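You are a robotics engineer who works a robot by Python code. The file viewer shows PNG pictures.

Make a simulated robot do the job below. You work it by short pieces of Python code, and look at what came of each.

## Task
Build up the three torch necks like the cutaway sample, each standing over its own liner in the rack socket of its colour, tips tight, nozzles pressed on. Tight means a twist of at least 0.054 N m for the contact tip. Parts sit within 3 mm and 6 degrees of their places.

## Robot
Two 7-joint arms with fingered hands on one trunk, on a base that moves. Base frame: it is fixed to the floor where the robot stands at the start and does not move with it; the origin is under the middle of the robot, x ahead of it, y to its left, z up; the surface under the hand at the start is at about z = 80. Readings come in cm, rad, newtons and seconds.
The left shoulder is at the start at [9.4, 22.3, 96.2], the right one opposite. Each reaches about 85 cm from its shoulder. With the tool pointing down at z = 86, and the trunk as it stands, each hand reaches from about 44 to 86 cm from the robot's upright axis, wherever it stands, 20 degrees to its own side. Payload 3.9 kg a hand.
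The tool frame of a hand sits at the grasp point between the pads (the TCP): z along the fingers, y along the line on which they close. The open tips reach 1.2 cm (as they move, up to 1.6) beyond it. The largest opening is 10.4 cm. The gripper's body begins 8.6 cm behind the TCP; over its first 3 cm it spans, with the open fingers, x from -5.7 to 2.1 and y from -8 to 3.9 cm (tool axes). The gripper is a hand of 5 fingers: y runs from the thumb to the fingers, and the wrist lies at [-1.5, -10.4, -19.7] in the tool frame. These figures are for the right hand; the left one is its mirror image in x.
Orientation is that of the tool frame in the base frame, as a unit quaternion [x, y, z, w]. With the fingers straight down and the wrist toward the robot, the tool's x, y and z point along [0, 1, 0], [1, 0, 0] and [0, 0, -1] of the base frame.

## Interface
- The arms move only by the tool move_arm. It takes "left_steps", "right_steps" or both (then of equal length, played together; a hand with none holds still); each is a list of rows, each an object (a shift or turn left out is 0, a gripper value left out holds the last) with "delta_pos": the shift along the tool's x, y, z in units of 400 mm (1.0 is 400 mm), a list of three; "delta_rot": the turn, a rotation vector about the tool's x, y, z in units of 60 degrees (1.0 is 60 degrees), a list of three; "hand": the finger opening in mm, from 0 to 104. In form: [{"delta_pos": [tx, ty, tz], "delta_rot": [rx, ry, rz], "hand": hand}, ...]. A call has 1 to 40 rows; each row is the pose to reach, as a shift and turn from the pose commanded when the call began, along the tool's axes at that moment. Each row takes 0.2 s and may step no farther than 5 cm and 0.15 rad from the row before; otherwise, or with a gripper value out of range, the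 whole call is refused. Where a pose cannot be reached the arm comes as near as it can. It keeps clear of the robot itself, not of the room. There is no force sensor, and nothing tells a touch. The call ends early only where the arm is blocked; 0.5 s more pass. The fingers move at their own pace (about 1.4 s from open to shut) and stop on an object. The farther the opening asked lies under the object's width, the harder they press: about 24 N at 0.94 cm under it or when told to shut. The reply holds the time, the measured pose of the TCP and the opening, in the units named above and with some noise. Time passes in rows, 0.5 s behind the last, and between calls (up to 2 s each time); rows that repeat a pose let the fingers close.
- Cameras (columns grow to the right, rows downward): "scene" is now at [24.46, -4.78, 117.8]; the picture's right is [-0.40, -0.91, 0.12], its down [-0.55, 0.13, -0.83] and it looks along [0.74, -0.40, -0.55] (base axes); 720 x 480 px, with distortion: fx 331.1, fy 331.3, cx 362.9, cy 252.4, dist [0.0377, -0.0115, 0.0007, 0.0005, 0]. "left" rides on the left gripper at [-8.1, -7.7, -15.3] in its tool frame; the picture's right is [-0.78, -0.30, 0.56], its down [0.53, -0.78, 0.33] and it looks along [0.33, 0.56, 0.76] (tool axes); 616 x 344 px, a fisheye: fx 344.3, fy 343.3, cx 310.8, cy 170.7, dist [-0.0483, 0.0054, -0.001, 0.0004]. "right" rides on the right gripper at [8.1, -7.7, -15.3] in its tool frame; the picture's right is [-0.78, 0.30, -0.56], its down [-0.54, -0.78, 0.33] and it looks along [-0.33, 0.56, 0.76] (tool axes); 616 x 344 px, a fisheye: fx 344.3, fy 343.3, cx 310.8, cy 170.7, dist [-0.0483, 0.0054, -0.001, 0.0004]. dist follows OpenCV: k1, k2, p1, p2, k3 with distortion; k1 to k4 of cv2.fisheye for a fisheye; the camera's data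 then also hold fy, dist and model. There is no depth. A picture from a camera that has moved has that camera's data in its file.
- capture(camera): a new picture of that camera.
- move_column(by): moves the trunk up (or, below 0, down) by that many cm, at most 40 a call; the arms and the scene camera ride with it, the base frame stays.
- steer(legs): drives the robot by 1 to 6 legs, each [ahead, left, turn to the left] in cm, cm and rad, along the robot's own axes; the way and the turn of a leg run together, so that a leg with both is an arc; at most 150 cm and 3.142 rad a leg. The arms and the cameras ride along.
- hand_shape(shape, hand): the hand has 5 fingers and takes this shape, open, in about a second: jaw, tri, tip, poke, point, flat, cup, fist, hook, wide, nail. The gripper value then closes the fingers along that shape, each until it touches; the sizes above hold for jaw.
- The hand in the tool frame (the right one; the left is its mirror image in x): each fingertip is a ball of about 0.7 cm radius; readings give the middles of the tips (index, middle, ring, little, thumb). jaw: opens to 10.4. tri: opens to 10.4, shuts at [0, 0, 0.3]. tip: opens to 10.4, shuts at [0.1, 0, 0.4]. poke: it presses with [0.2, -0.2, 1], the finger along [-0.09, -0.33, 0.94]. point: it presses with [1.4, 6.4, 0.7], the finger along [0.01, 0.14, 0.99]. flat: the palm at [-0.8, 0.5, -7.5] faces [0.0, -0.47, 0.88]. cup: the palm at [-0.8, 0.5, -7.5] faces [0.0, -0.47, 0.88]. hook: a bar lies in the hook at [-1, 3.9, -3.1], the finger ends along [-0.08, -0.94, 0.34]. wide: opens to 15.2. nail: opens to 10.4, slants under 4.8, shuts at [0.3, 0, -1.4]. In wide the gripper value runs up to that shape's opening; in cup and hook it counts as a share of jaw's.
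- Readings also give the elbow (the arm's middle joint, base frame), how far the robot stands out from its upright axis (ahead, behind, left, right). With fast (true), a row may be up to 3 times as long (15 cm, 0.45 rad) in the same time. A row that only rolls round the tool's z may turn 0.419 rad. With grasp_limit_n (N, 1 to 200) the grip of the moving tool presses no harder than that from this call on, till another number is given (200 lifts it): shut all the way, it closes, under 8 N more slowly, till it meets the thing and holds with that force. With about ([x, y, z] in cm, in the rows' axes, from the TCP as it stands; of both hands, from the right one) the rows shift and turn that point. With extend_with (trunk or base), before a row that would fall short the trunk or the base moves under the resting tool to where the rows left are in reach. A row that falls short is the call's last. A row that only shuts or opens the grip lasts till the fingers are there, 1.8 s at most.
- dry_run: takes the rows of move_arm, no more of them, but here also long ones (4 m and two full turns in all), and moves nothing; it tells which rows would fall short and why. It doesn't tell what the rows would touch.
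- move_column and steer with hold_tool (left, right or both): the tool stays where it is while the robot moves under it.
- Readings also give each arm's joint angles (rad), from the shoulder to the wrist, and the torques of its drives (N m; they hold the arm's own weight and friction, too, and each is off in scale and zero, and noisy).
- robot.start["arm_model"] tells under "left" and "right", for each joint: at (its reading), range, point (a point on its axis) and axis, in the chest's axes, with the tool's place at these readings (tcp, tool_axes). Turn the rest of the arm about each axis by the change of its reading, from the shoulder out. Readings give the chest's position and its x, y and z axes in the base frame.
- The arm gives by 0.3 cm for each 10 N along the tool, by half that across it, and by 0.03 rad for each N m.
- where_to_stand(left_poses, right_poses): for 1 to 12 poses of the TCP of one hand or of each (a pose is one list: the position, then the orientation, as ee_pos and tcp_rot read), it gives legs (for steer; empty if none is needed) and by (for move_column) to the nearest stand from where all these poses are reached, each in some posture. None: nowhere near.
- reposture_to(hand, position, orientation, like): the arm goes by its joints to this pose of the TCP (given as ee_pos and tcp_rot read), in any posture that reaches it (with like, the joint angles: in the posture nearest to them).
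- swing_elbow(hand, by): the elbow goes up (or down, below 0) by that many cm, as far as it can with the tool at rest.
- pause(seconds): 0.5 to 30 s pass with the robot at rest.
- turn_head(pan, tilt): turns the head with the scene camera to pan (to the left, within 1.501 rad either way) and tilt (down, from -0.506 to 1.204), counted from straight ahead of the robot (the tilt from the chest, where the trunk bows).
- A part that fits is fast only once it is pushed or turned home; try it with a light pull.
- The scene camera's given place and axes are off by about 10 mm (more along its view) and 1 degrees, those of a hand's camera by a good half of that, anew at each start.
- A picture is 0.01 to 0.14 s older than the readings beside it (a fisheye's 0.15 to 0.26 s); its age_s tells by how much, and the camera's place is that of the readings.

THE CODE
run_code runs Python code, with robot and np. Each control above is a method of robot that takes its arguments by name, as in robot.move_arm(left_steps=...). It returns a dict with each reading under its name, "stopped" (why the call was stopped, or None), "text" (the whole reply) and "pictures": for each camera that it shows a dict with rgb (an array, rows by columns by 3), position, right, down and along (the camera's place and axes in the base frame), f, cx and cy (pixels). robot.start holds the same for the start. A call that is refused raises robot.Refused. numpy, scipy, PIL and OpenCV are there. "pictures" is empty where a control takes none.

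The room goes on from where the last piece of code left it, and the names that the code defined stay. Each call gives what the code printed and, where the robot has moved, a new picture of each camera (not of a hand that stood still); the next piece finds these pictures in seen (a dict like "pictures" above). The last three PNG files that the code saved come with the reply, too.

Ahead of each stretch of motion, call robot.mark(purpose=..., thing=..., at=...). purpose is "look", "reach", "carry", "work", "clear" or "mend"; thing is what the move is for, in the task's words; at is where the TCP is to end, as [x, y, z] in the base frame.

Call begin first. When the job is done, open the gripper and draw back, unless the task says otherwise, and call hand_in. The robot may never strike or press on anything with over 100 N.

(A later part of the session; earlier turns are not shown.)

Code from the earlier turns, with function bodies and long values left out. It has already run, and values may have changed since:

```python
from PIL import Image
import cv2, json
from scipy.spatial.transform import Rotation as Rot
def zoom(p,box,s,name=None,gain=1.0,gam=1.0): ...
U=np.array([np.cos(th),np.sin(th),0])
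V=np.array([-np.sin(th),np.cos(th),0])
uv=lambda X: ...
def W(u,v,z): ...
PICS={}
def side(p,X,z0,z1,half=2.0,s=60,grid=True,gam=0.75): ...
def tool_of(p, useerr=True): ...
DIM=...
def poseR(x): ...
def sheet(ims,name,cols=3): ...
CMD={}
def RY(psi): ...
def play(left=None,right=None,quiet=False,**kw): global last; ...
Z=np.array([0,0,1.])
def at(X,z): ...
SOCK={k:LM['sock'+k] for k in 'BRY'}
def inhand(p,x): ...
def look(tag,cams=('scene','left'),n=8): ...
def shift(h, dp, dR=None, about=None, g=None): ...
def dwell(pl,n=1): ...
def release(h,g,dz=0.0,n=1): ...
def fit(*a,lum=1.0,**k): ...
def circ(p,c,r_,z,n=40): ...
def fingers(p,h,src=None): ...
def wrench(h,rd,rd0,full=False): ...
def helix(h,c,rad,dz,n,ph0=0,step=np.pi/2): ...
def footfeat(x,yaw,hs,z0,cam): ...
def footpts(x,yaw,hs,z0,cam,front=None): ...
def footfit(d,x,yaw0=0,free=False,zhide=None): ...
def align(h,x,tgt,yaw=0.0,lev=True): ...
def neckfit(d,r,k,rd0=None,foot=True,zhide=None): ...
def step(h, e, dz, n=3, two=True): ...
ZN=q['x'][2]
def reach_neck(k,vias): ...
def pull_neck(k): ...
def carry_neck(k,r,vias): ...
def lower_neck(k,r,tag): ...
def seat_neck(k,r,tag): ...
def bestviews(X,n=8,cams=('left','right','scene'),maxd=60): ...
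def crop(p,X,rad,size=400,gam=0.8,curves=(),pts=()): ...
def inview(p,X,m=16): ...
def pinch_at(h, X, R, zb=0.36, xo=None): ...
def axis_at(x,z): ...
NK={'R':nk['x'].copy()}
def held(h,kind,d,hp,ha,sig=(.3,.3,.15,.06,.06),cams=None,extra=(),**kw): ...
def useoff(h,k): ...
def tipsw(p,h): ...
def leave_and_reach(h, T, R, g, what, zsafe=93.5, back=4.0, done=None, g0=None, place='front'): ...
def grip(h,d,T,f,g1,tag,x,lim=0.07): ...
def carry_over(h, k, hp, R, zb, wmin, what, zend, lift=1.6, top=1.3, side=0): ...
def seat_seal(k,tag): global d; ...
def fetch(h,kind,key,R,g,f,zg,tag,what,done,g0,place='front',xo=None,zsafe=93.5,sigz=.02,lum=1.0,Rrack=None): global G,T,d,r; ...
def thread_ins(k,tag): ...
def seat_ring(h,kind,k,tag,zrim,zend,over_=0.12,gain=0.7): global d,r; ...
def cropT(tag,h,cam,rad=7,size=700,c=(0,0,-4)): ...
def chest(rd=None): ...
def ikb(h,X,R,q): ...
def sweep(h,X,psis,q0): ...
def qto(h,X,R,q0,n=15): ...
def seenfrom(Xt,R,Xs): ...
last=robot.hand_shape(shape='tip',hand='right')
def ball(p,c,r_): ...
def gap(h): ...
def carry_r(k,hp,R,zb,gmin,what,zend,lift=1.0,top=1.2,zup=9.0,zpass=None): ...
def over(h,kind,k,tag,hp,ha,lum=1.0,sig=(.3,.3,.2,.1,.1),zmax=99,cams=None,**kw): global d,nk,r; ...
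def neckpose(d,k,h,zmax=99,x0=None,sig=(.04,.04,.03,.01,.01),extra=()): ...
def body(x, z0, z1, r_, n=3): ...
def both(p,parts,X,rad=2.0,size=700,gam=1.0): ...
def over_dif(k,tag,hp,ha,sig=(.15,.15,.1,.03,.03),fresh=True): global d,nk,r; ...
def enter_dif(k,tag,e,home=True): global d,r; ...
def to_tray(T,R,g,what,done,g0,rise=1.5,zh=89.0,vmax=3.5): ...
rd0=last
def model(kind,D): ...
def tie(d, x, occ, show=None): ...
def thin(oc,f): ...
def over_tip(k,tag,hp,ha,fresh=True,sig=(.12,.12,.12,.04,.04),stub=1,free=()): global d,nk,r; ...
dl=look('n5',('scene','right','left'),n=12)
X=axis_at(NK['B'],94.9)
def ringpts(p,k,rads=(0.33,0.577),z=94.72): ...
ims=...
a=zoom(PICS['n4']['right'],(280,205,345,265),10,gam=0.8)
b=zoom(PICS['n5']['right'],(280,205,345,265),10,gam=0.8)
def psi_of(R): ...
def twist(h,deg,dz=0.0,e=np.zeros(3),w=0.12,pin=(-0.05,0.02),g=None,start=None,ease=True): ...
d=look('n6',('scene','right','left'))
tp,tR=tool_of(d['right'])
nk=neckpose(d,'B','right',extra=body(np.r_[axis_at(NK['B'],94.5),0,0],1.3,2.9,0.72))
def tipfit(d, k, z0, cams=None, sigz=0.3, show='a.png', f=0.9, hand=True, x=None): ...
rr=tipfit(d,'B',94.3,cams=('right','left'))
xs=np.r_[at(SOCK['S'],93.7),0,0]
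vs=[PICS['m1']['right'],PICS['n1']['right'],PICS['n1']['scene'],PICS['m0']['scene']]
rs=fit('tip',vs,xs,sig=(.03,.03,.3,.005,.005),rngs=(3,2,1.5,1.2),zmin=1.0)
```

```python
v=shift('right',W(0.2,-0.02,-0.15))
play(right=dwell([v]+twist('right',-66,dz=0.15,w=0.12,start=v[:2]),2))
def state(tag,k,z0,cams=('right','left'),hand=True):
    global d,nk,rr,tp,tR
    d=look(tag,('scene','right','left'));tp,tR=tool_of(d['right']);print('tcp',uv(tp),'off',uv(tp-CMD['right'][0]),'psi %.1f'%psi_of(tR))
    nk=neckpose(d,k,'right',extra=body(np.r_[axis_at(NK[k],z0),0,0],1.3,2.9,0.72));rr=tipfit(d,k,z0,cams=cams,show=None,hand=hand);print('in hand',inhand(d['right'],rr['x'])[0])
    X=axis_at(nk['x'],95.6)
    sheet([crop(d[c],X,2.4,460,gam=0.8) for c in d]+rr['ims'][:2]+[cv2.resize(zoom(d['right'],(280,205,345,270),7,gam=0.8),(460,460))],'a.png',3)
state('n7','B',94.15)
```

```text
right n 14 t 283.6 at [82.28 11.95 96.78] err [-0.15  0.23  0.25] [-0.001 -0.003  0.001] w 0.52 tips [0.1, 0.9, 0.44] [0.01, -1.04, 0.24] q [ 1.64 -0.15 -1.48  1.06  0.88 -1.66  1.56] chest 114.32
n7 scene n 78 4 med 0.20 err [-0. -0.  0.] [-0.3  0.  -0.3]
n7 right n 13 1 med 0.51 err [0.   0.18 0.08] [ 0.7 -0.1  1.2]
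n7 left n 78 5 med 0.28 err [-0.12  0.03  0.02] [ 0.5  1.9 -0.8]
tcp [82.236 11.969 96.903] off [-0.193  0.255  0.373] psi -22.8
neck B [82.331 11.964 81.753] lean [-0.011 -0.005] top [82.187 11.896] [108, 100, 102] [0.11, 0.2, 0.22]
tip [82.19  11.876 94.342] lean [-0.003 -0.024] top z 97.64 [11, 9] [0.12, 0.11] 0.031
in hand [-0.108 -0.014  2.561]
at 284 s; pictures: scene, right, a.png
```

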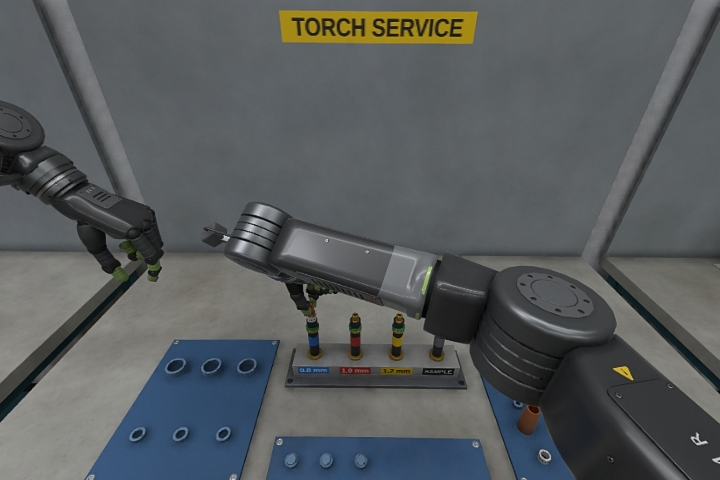

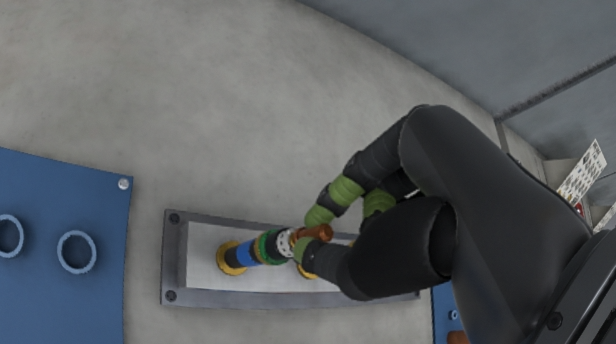

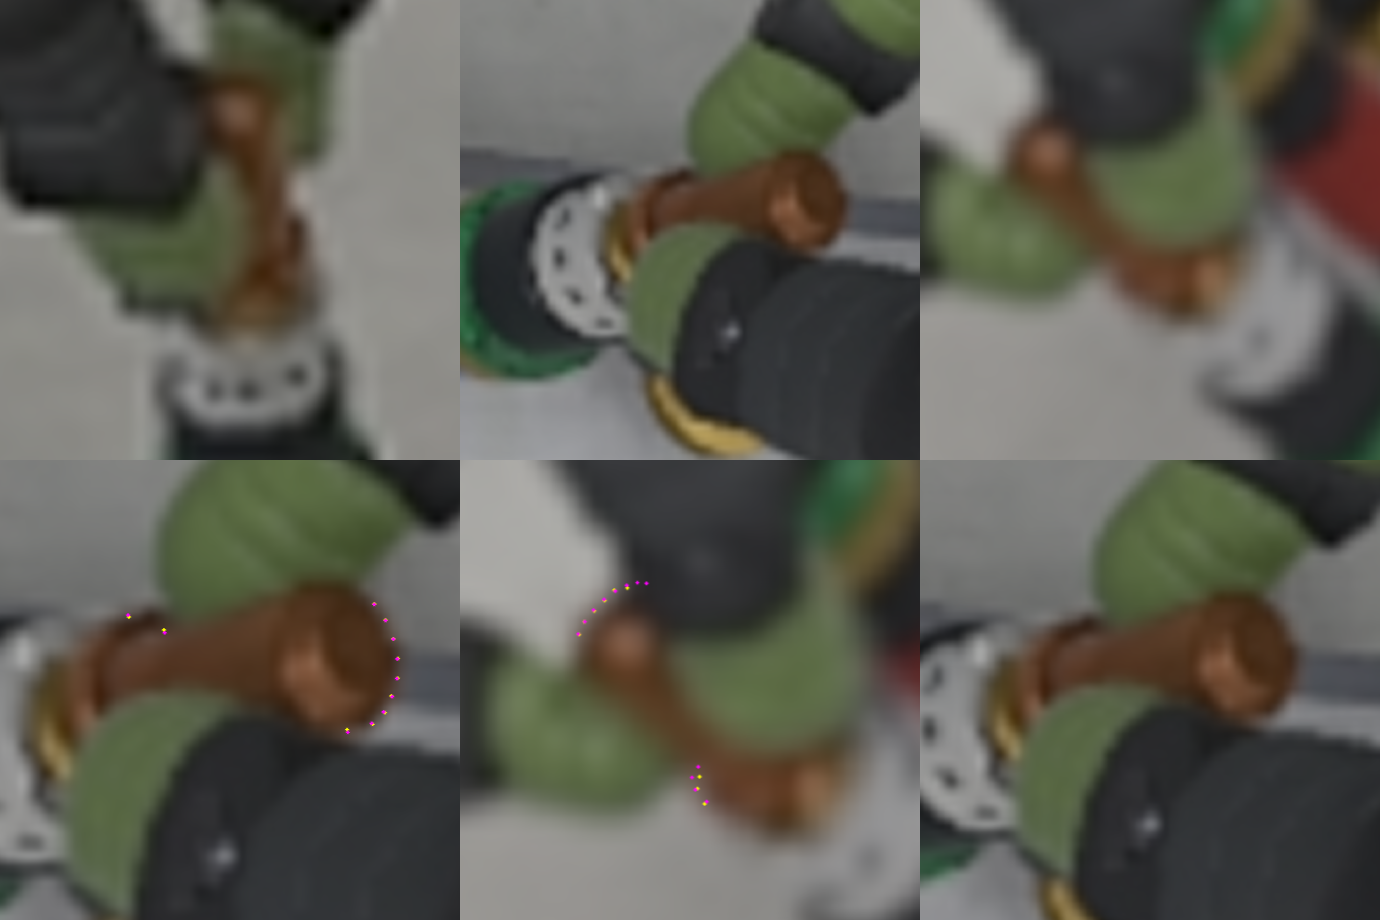

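```python
PIN=np.array([-0.06,0.0,0]);OP={'B':[(-35,W(-0.2,0.26,0.14)),(43,W(-0.1,0.26,0.14)),(92,W(-0.03,0.22,0.14))]}
def offp(k,ps): a=OP[k];return np.array([np.interp(ps,[x[0] for x in a],[x[1][i] for x in a]) for i in range(3)])
def spose(k,ps,z,g=None):
    R=RY(ps);return (axis_at(NK[k],z)-R@PIN-offp(k,ps),R,g)
def arc(k,p0,p1,z0,z1,w,g=None):
    n=int(np.ceil(abs(np.radians(p1-p0))/w))+1;wt=np.ones(n);wt[0]=wt[-1]=0.5;f=np.cumsum(wt)/wt.sum()
    return [spose(k,p0+(p1-p0)*q,z0+(z1-z0)*q,g) for q in f]
ps0=psi_of(CMD['right'][1]);print(ps0,uv(spose('B',ps0,96.7)[0]-CMD['right'][0]))
play(right=dwell(release('right',21)+arc('B',ps0,92,96.8,96.92,0.22,21),2),fast=True)
state('n8','B',94.3,cams=('scene','right'))
```

```text
-22.90958639095621 [ 0.054 -0.004  0.03 ]
right n 14 t 287.9 at [82.15 12.09 96.86] err [-0.09  0.4   0.08] [-0.     0.002  0.002] w 2.05 tips [0.07, 1.8, 0.49] [0.08, -1.94, 0.28] q [ 1.56 -0.04 -1.22  0.71  1.75 -1.33 -0.91] chest 114.34
n8 scene n 90 5 med 0.23 err [-0.01 -0.01  0.01] [-0.2  0.1 -0.4]
n8 right n 48 5 med 0.32 err [0.01 0.   0.04] [-0.9 -2.9 -2.6]
n8 left n 79 5 med 0.28 err [-0.13 -0.05  0.06] [ 0.4  1.9 -1.1]
tcp [82.166 11.974 96.923] off [-0.078  0.282  0.143] psi 91.9
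neck B [82.326 11.933 81.71 ] lean [-0.    -0.001] top [82.326 11.916] [109, 102, 99] [0.19, 0.29, 0.21]
tip [82.388 11.952 94.232] lean [0.018 0.009] top z 97.53 [39, 36] [0.11, 0.25] 0.022
in hand [-0.218 -0.035  2.691]
at 288 s; pictures: scene, right, a.png
```

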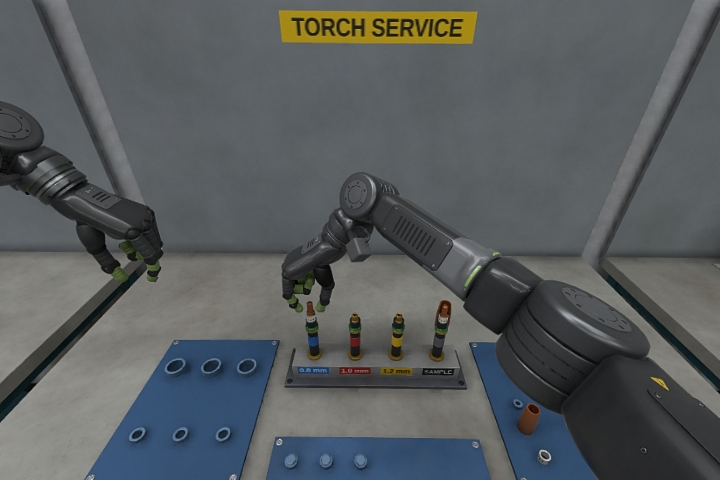

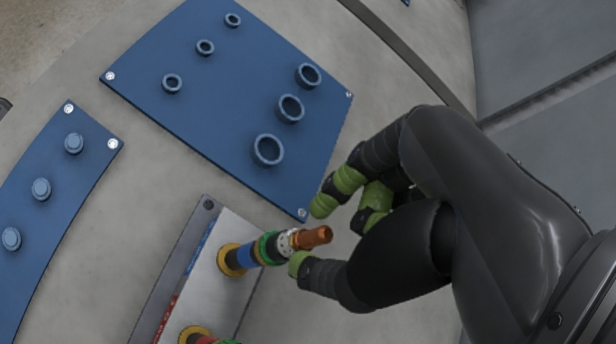

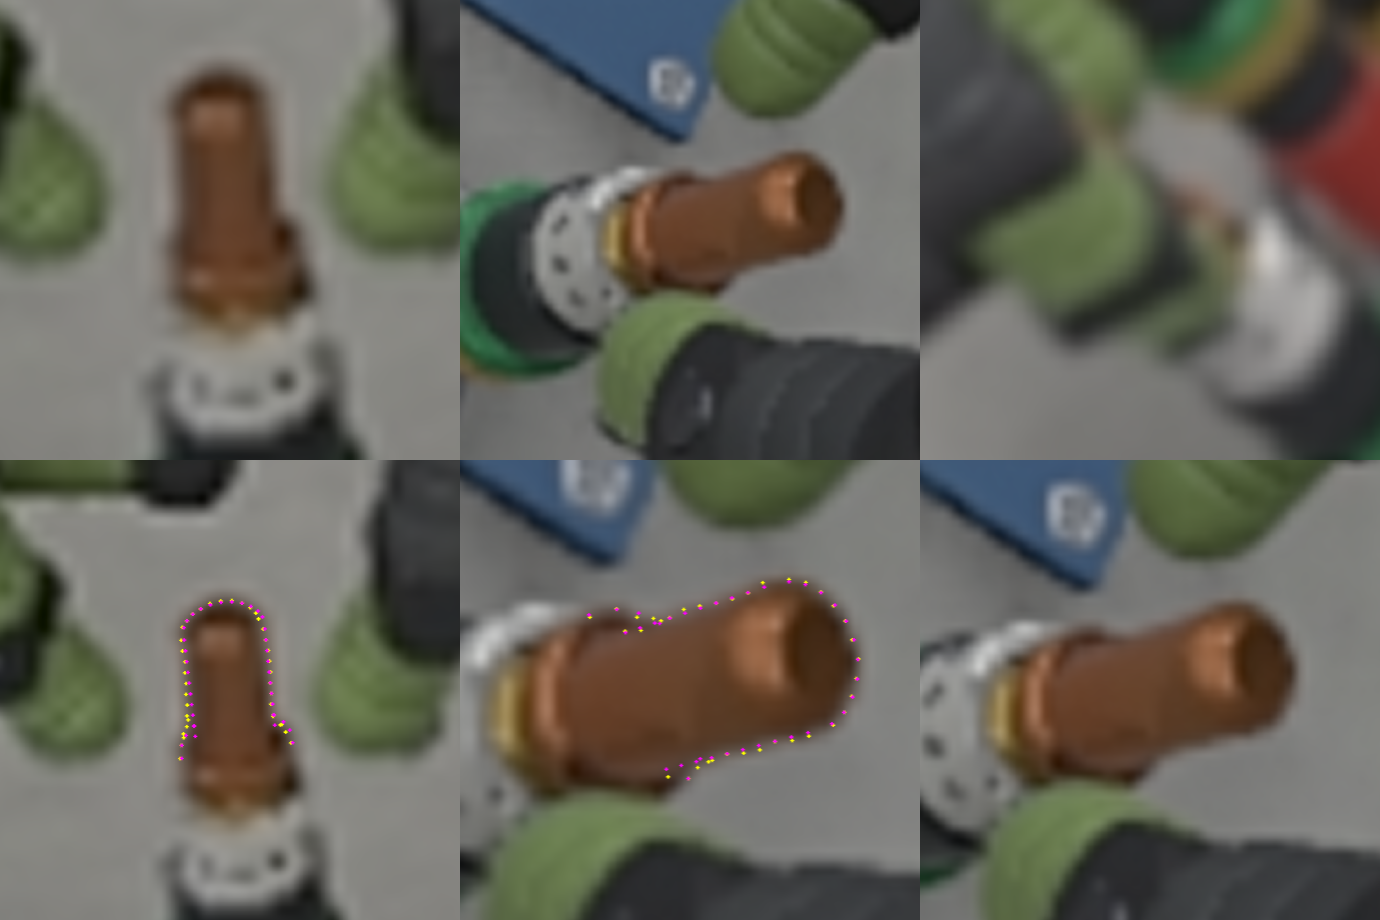

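```python
NK['B']=np.r_[W(82.325,11.945,81.71),0,0];OP['B'][2]=(92,W(-0.08,0.26,0.14))
def height(tag,k,z0,show=True):
    # the tip's height over the stud's top, with the cameras tied to that top
    dd={c:PICS[tag][c] for c in('scene','right')};oc=thin(fingers(dd['right'],'right'),0.9);bd=body(np.r_[axis_at(NK[k],z0),0,0],1.3,2.9,0.75)
    out=[]
    for c,p in dd.items():
        x0=np.r_[axis_at(nk['x'],94.72),nk['x'][3:]]
        a=fit('top2',[p],x0,sig=(.04,.04,.1,.001,.001),occ=[oc],rngs=(2,1.5,1.2),D=DIM['top'])
        b=fit('tip',[p],np.r_[axis_at(a['x'],z0),nk['x'][3:]],sig=(.004,.004,.3,.002,.002),occ=[oc],rngs=(3,2,1.5,1.2),zmin=1.15,D=dict(DIM['tip'],stub=0))
        out.append(b['x'][2]-a['x'][2]+94.72)
    print('tip origin z by scene, right:',np.round(out,3));return out
_model_prev6=model
def model(kind,D):
    if kind=='top2':
        prof,sil,cir=_model_prev6('top',D);return prof,sil,cir[:1]
    return _model_prev6(kind,D)
H={'B':[]};H['B'].append(height('n8','B',94.25))
def cycle(k,z,adv,hi=92,lo=-34,f=10,w=0.14,back=True):
    pl=[spose(k,hi,z,0)]+arc(k,hi,lo,z,z-adv-0.05,w)
    if back: pl+=[spose(k,lo,z-adv-0.05)]+[spose(k,lo,z-adv-0.05,21)]+arc(k,lo,hi,z-adv-0.05,z-adv,0.22,21)
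    play(right=dwell(pl,2),fast=True,grasp_limit_n=f)
cycle('B',96.87,0.06)
state('n9','B',94.15,cams=('scene','right'));H['B'].append(height('n9','B',rr['x'][2]))
```

```text
tip origin z by scene, right: [94.301 94.34 ]
right n 33 t 295.7 at [82.06 11.99 96.84] err [-0.28  0.3   0.17] [ 0.003  0.003 -0.004] w 1.94 tips [0.07, 1.8, 0.49] [-0.05, -1.8, 0.28] q [ 1.59 -0.03 -1.31  0.71  1.85 -1.29 -0.92] chest 114.41
n9 scene n 88 5 med 0.27 err [-0.02  0.02  0.01] [-0.7  0.1 -0.2]
n9 right n 51 4 med 0.26 err [ 0.04  0.14 -0.09] [ 0.2 -0.   0.9]
n9 left n 79 5 med 0.29 err [-0.13  0.03  0.02] [ 0.6  1.9 -0.7]
tcp [82.195 12.008 96.876] off [-0.15   0.325  0.206] psi 91.8
neck B [82.333 11.939 81.713] lean [-0.001 -0.   ] top [82.315 11.935] [108, 101, 101] [0.19, 0.29, 0.21]
tip [82.352 11.96  94.252] lean [0.003 0.005] top z 97.55 [39, 34] [0.2, 0.18] 0.022
in hand [-0.157 -0.062  2.624]
tip origin z by scene, right: [94.281 94.342]
at 296 s; pictures: scene, a.png
```

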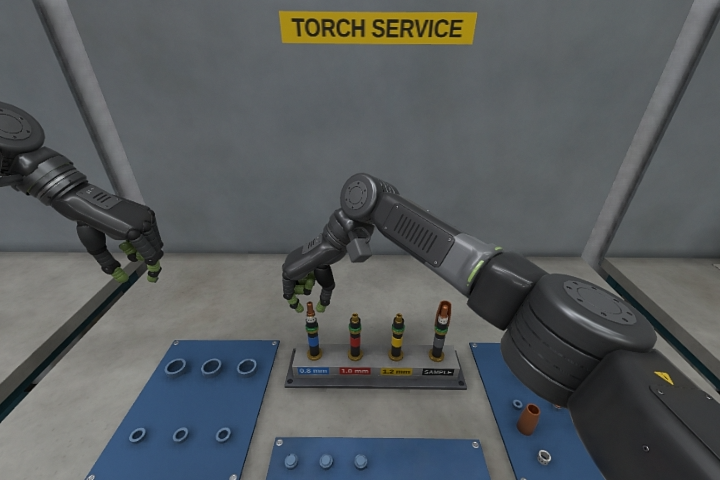

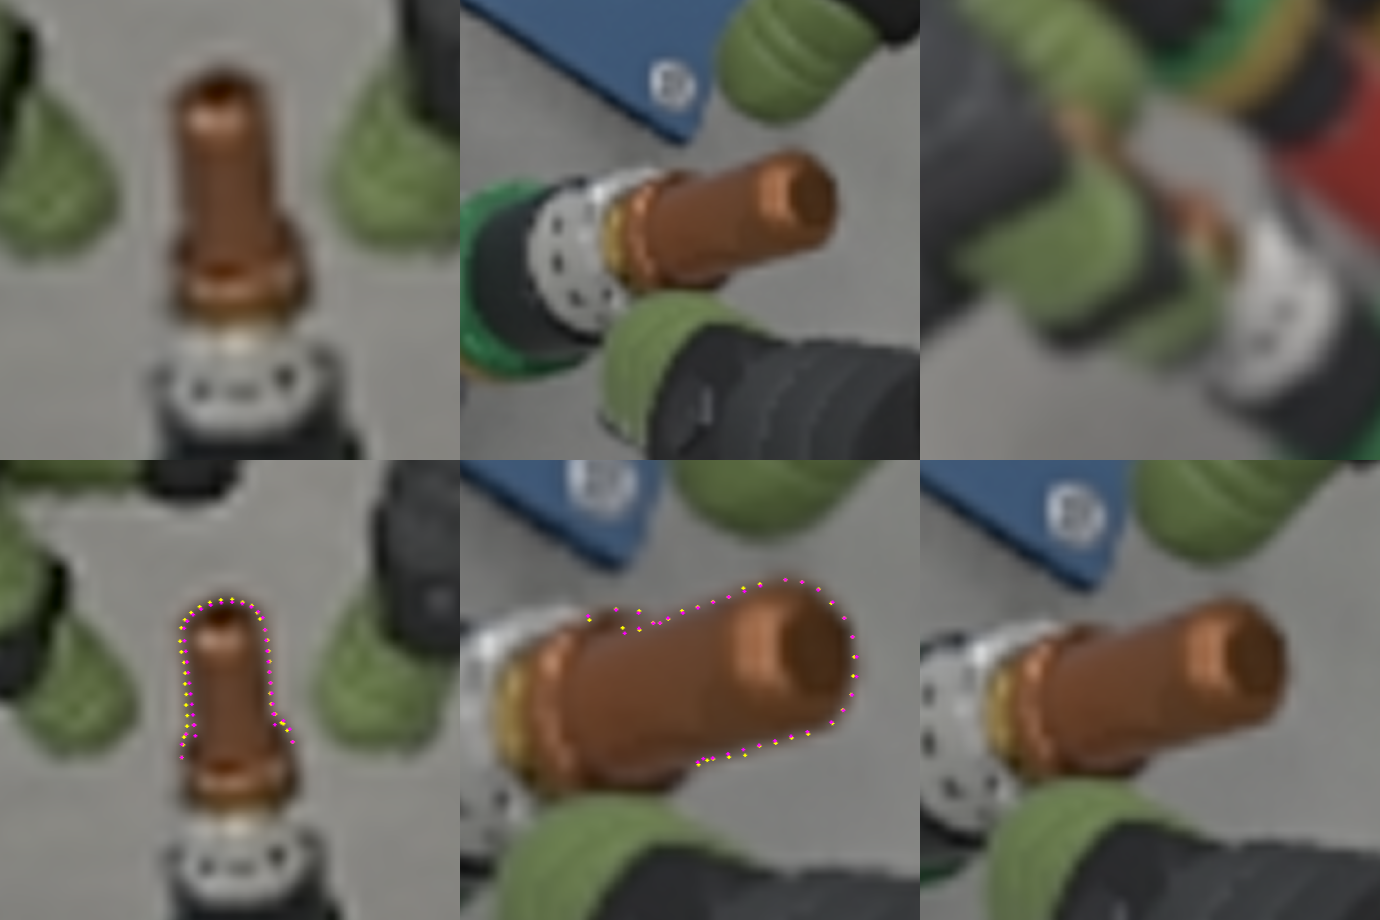

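```python
OP['B'][2]=(92,W(-0.12,0.29,0.17))
z=96.87
pl=[spose('B',92,z,0),spose('B',92,z-0.25)]+arc('B',92,-34,z-0.3,z-0.4,0.14)
play(right=dwell(pl,2),fast=True,grasp_limit_n=12);rdA=last
state('n10','B',94.2,cams=('right','left','scene'));A=np.array(Image.open('a.png'));Image.fromarray(A).save('b.png')
play(right=dwell([spose('B',-34,z-0.1),spose('B',-34,z+0.25)],2));print(wrench('right',last,rdA))
state('n11','B',94.5,cams=('right','left','scene'))
```

```text
right n 21 t 300.9 at [82.32 11.99 96.67] err [-0.23  0.26  0.34] [-0.003 -0.005 -0.001] w 0.54 tips [0.07, 0.78, 0.41] [-0.02, -1.13, 0.26] q [ 1.7  -0.24 -1.62  0.91  1.02 -1.66  1.72] chest 114.79
n10 scene n 75 4 med 0.26 err [ 0.02 -0.01 -0.  ] [-0.1  0.1 -0.5]
n10 right n 13 2 med 0.54 err [-0.02  0.02 -0.14] [ 1.2 -0.6  3.2]
n10 left n 77 5 med 0.28 err [-0.13  0.    0.02] [ 0.8  1.9 -0.5]
tcp [82.48  12.019 96.729] off [-0.077  0.284  0.399] psi -34.0
neck B [82.351 11.956 81.736] lean [-0.003  0.001] top [82.311 11.966] [107, 100, 102] [0.1, 0.21, 0.29]
tip [82.292 11.937 94.306] lean [-0.006 -0.021] top z 97.61 [10, 6, 11] [0.11, 0.1, 0.14] 0.019
in hand [-0.176 -0.129  2.422]
right n 4 t 302.2 at [82.45 11.89 97.12] err [-0.1   0.16  0.14] [-0.003 -0.003  0.002] w 0.37 tips [0.28, 0.86, 0.36] [0.1, -1.03, 0.3] q [ 1.71 -0.23 -1.62  0.92  1.03 -1.67  1.71] chest 114.81
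[0.815 0.195 5.146]
n11 scene n 77 4 med 0.24 err [ 0.01 -0.01  0.  ] [-0.1  0.1 -0.4]
n11 right n 16 2 med 0.35 err [-0.04  0.07 -0.02] [1.2 0.  0. ]
n11 left n 78 5 med 0.26 err [-0.13 -0.02  0.05] [ 0.5  2.  -0.8]
tcp [82.451 11.956 97.156] off [-0.106  0.221  0.176] psi -33.9
neck B [82.343 11.965 82.019] lean [-0.002 -0.007] top [82.314 11.88 ] [109, 102, 104] [0.18, 0.27, 0.28]
tip [82.283 11.865 94.614] lean [-0.012 -0.03 ] top z 97.91 [14, 6, 9] [0.27, 0.15, 0.31] 0.026
in hand [-0.17  -0.096  2.541]
at 302 s; pictures: scene, right, b.png, a.png
```

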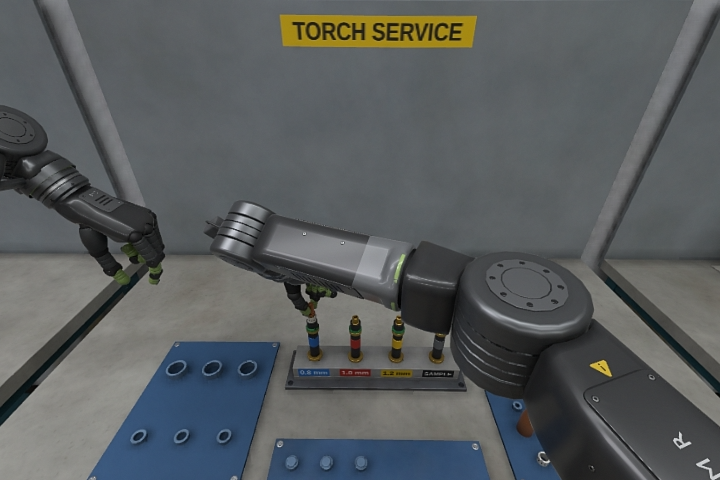

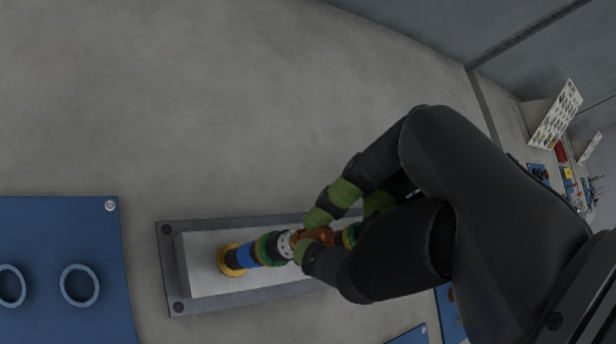

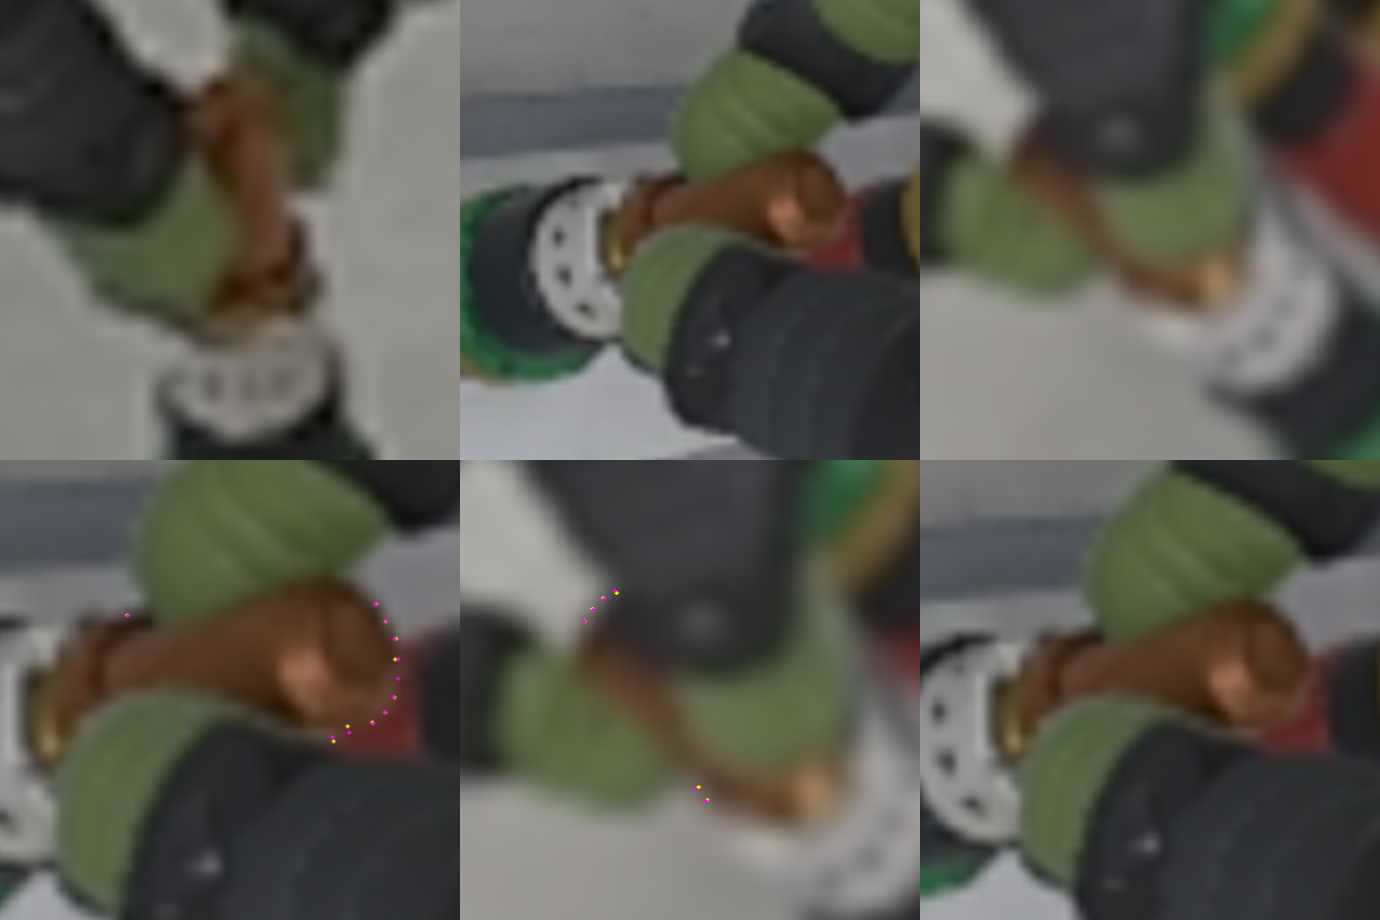

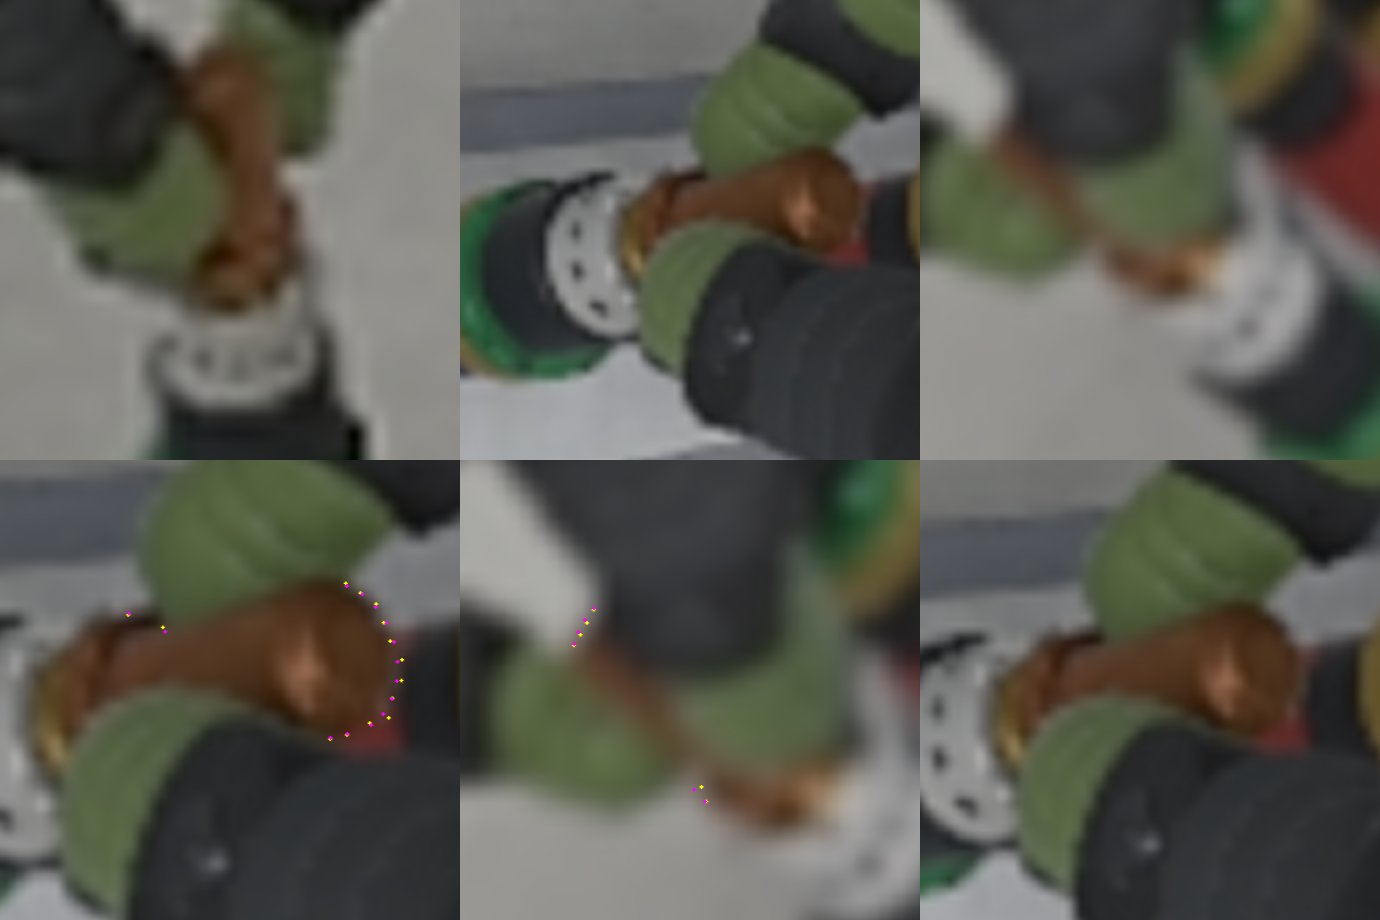

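```python
pl=[spose('B',-34,z-0.05),spose('B',-34,z-0.22),spose('B',-34,z-0.22),spose('B',-34,z-0.22,21)]+arc('B',-34,92,z-0.2,z-0.04,0.22,21)
play(right=dwell(pl,2),fast=True)
state('n12','B',94.2,cams=('scene','right'));H['B'].append(height('n12','B',rr['x'][2]))
def strip(tag,c,k,z0=92,z1=98.2): 
    return side(PICS[tag][c],at(SOCK[k],95),z0,z1,half=1.5,s=100,grid=False)
sheet([strip(t,c,'B') for c in('right','scene') for t in('n8','n9','n12')],'b.png',6)
```

```text
right n 17 t 306.5 at [82.3  11.98 96.82] err [-0.08  0.33  0.16] [0.    0.    0.004] w 1.9 tips [-0.06, 1.85, 0.38] [0.05, -1.78, 0.28] q [ 1.58 -0.04 -1.29  0.69  1.83 -1.3  -0.94] chest 114.6
n12 scene n 91 5 med 0.27 err [0.01 0.01 0.  ] [-0.4  0.1 -0.3]
n12 right n 50 5 med 0.28 err [-0.03  0.18 -0.12] [-0.2  0.  -2. ]
n12 left n 79 5 med 0.26 err [-0.13  0.01 -0.03] [ 1.3  2.  -0.4]
tcp [82.284 11.995 96.807] off [-0.101  0.342  0.147] psi 92.1
neck B [82.34  11.935 81.728] lean [-0.002  0.001] top [82.316 11.946] [109, 101, 101] [0.18, 0.23, 0.21]
tip [82.342 11.967 94.245] lean [0.014 0.001] top z 97.54 [39, 33] [0.12, 0.21] 0.023
in hand [-0.054 -0.03   2.563]
tip origin z by scene, right: [94.244 94.299]
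at 306 s; pictures: scene, right, a.png, b.png
```

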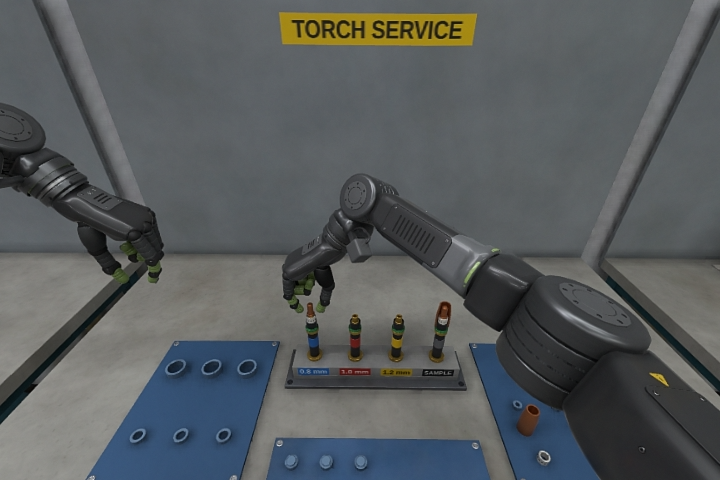

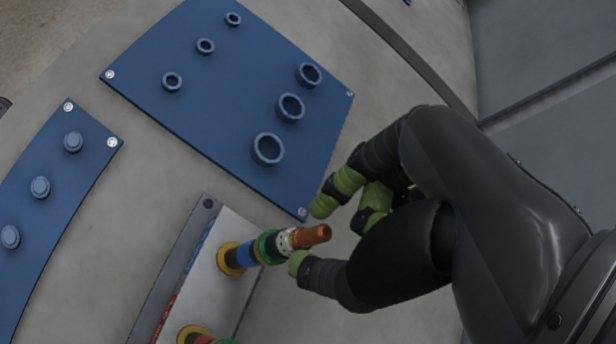

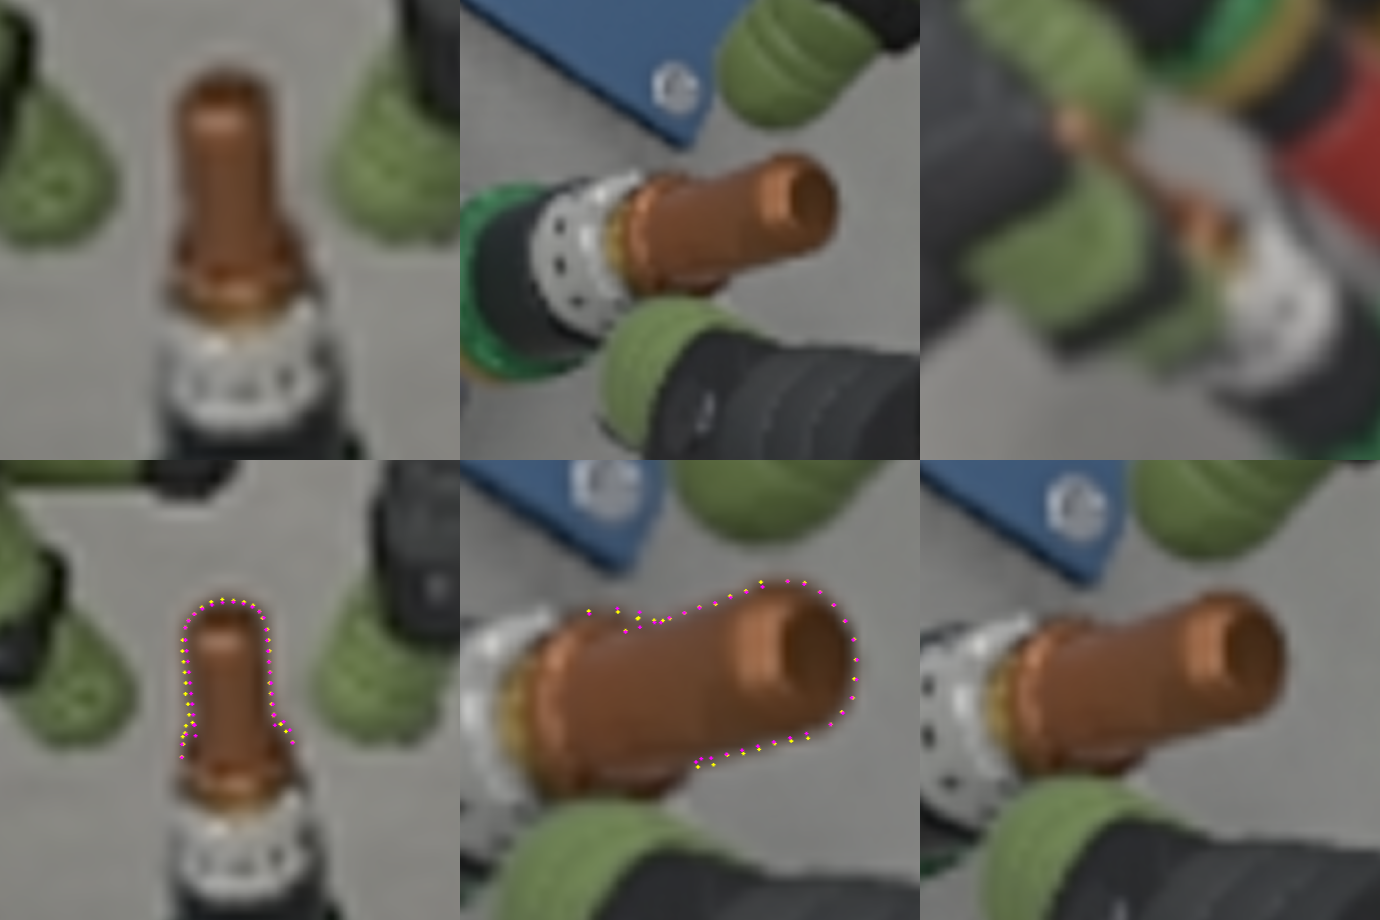

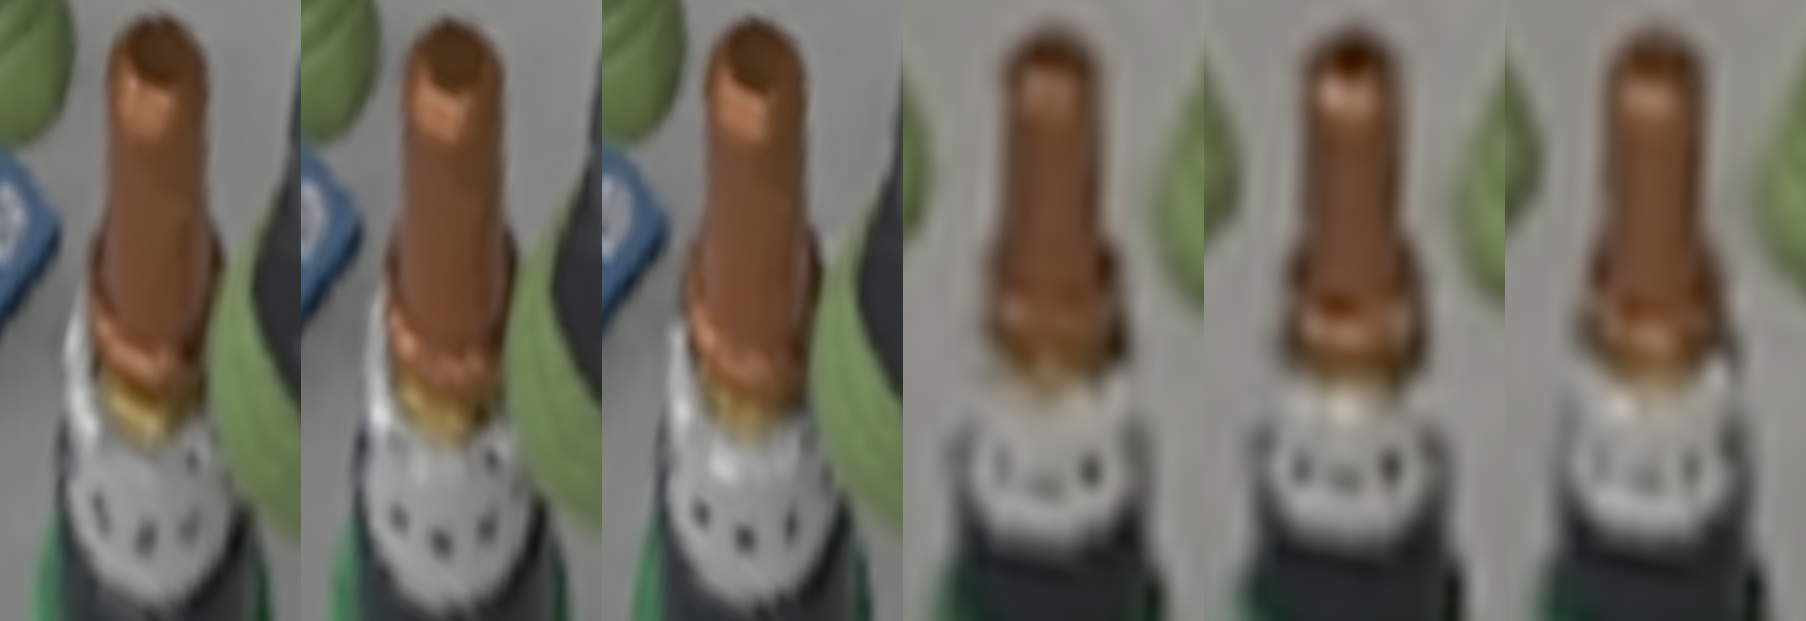

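```python
_model_prev7=model
def model(kind,D):
    if kind=='nt':
        prof,sil,cir=_model_prev7('neck',dict(D,stage=2));t=DIM['tip'];z=D['zt']
        sil=[s for s in sil if s[1]<D['zc1']]
        prof=np.vstack([prof[:-1],[(0.27,D['z1']),(0.27,z+t['zs']),(t['rf'],z+t['zs']),(t['rf'],z+t['zf']),(t['r'],z+t['zf']),(t['r'],z+t['h']),(t['rt'],z+t['ht']),(0,z+t['ht'])]])
        return prof,sil+[(t['r'],z+t['zf']+.4,t['r'],z+t['h']-.1,12)],cir+[(t['r'],z+t['h'],'f'),(t['r']+.001,z+t['h']+.001,'f')]
    return _model_prev7(kind,D)
def ntfit(tag,k,z0,cams=('scene','right'),show=None):
    dd=PICS[tag];vs=[dd[c] for c in cams];oc=thin(fingers(dd['right'],'right'),0.95) if 'right' in dd else []
    a=fit('nt',vs,NK[k],sig=(.05,.05,.05,.02,.02),occ=[oc]*len(vs),rngs=(3,2,1.5,1.2),free=('zt',),D=dict(DIM['neck'],zt=z0-ZN))
    print(tag,'neck',uv(a['x'][:3]),'lean',uv(poseR(a['x'])[:,2])[:2],'tip origin %.3f'%(a['D']['zt']+ZN),a['n'],a['med'])
    if show: sheet(a['ims'],show,len(vs))
    return a
for cams in[('scene','right'),('scene',),('right',)]:
    for t in('n8','n9','n12'): a=ntfit(t,'B',94.27,cams,show='a.png' if len(cams)==2 else None)
```

```text
n8 neck [82.314 11.932 81.656] lean [0.007 0.002] tip origin 94.310 [147, 141] [0.11, 0.25]
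n9 neck [82.317 11.93  81.696] lean [0.002 0.002] tip origin 94.282 [146, 140] [0.19, 0.21]
n12 neck [82.319 11.936 81.714] lean [0.003 0.001] tip origin 94.270 [147, 140] [0.1, 0.21]
n8 neck [82.303 11.945 81.707] lean [0.006 0.003] tip origin 94.272 [147] [0.1]
n9 neck [82.318 11.954 81.71 ] lean [0.004 0.003] tip origin 94.271 [146] [0.1]
n12 neck [82.336 11.956 81.729] lean [0.002 0.002] tip origin 94.269 [147] [0.1]
n8 neck [82.316 11.92  81.794] lean [-0.003 -0.006] tip origin 94.408 [141] [0.2]
n9 neck [82.326 11.927 81.769] lean [-0.006 -0.004] tip origin 94.388 [138] [0.13]
n12 neck [82.326 11.932 81.785] lean [-0.004 -0.004] tip origin 94.351 [139] [0.2]
at 306 s; pictures: a.png
```

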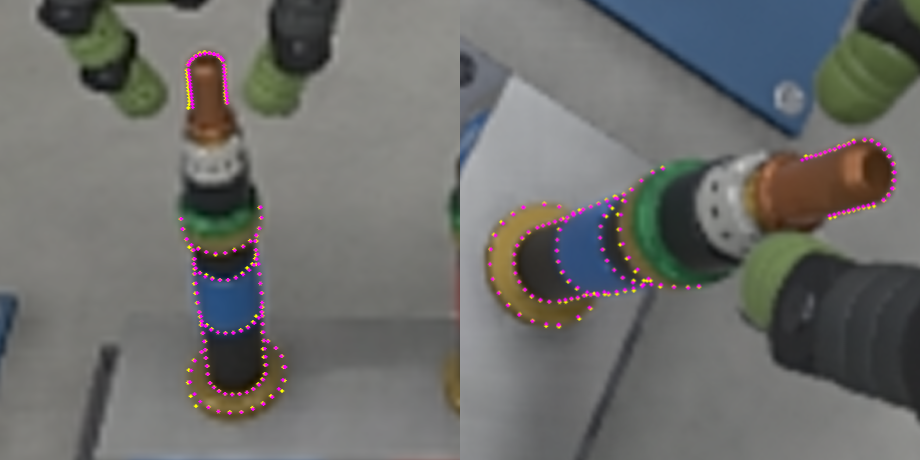

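```python
OP['B']=[(-35,W(-0.13,0.25,0.15)),(43,W(-0.1,0.27,0.15)),(92,W(-0.11,0.31,0.16))]
def cycle(k,z,adv,hi=92,lo=-34,f=14,w=0.17,wb=0.27,push=0.2,back=True,n=0):
    zl=z-adv-push
    pl=[spose(k,hi,z,0)]+arc(k,hi,lo,z-0.6*push,zl,w)+[spose(k,lo,zl)]
    if back: pl+=[spose(k,lo,zl,20)]+arc(k,lo,hi,zl+0.5*push,z-adv,wb,20)
    return play(right=dwell(pl,n),fast=True,grasp_limit_n=f)
z=96.83
for i in range(3): cycle('B',z,0.025,n=2 if i==2 else 0);z-=0.025
state('n13','B',94.2,cams=('scene','right'));H['B'].append(height('n13','B',rr['x'][2]))
for cams in[('scene','right'),('scene',),('right',)]: ntfit('n13','B',rr['x'][2],cams)
sheet([strip(t,c,'B') for c in('right','scene') for t in('n8','n12','n13')],'b.png',6)
```

```text
right n 27 t 313.8 at [82.31 12.03 96.83] err [-0.07  0.39  0.19] [0.001 0.004 0.   ] w 2.2 tips [-0.02, 1.56, 0.35] [0.05, -1.78, 0.28] q [ 1.58 -0.04 -1.28  0.7   1.82 -1.31 -0.93] chest 114.57
right n 27 t 321.3 at [82.4  11.89 96.76] err [0.02 0.26 0.14] [ 0.001  0.004 -0.002] w 2.18 tips [-0.02, 1.56, 0.35] [0.05, -1.78, 0.28] q [ 1.59 -0.04 -1.31  0.69  1.85 -1.3  -0.94] chest 114.38
right n 29 t 328.9 at [82.22 11.86 96.64] err [-0.16  0.22  0.05] [ 0.002 -0.002  0.004] w 2.14 tips [-0.02, 1.56, 0.35] [0.05, -1.78, 0.28] q [ 1.59 -0.03 -1.32  0.71  1.85 -1.29 -0.93] chest 114.37
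n13 scene n 90 5 med 0.26 err [-0.01 -0.    0.01] [-0.2  0.1 -0.4]
n13 right n 49 5 med 0.29 err [-0.02  0.08 -0.11] [-0.4 -1.   0.7]
n13 left n 79 5 med 0.30 err [-0.13  0.04  0.03] [ 0.7  2.  -0.9]
tcp [82.271 11.912 96.723] off [-0.104  0.279  0.128] psi 92.2
neck B [82.342 11.924 81.712] lean [-0.001  0.002] top [82.328 11.954] [109, 101, 104] [0.19, 0.3, 0.3]
tip [82.365 11.973 94.13 ] lean [0.014 0.002] top z 97.43 [39, 33] [0.11, 0.21] 0.022
in hand [-0.086  0.053  2.593]
tip origin z by scene, right: [94.167 94.196]
n13 neck [82.323 11.927 81.686] lean [0.004 0.003] tip origin 94.185 [147, 132] [0.1, 0.27]
n13 neck [82.295 11.943 81.699] lean [0.012 0.005] tip origin 94.094 [147] [0.1]
n13 neck [82.326 11.923 81.778] lean [-0.003 -0.004] tip origin 94.257 [134] [0.19]
at 329 s; pictures: scene, a.png, b.png
```

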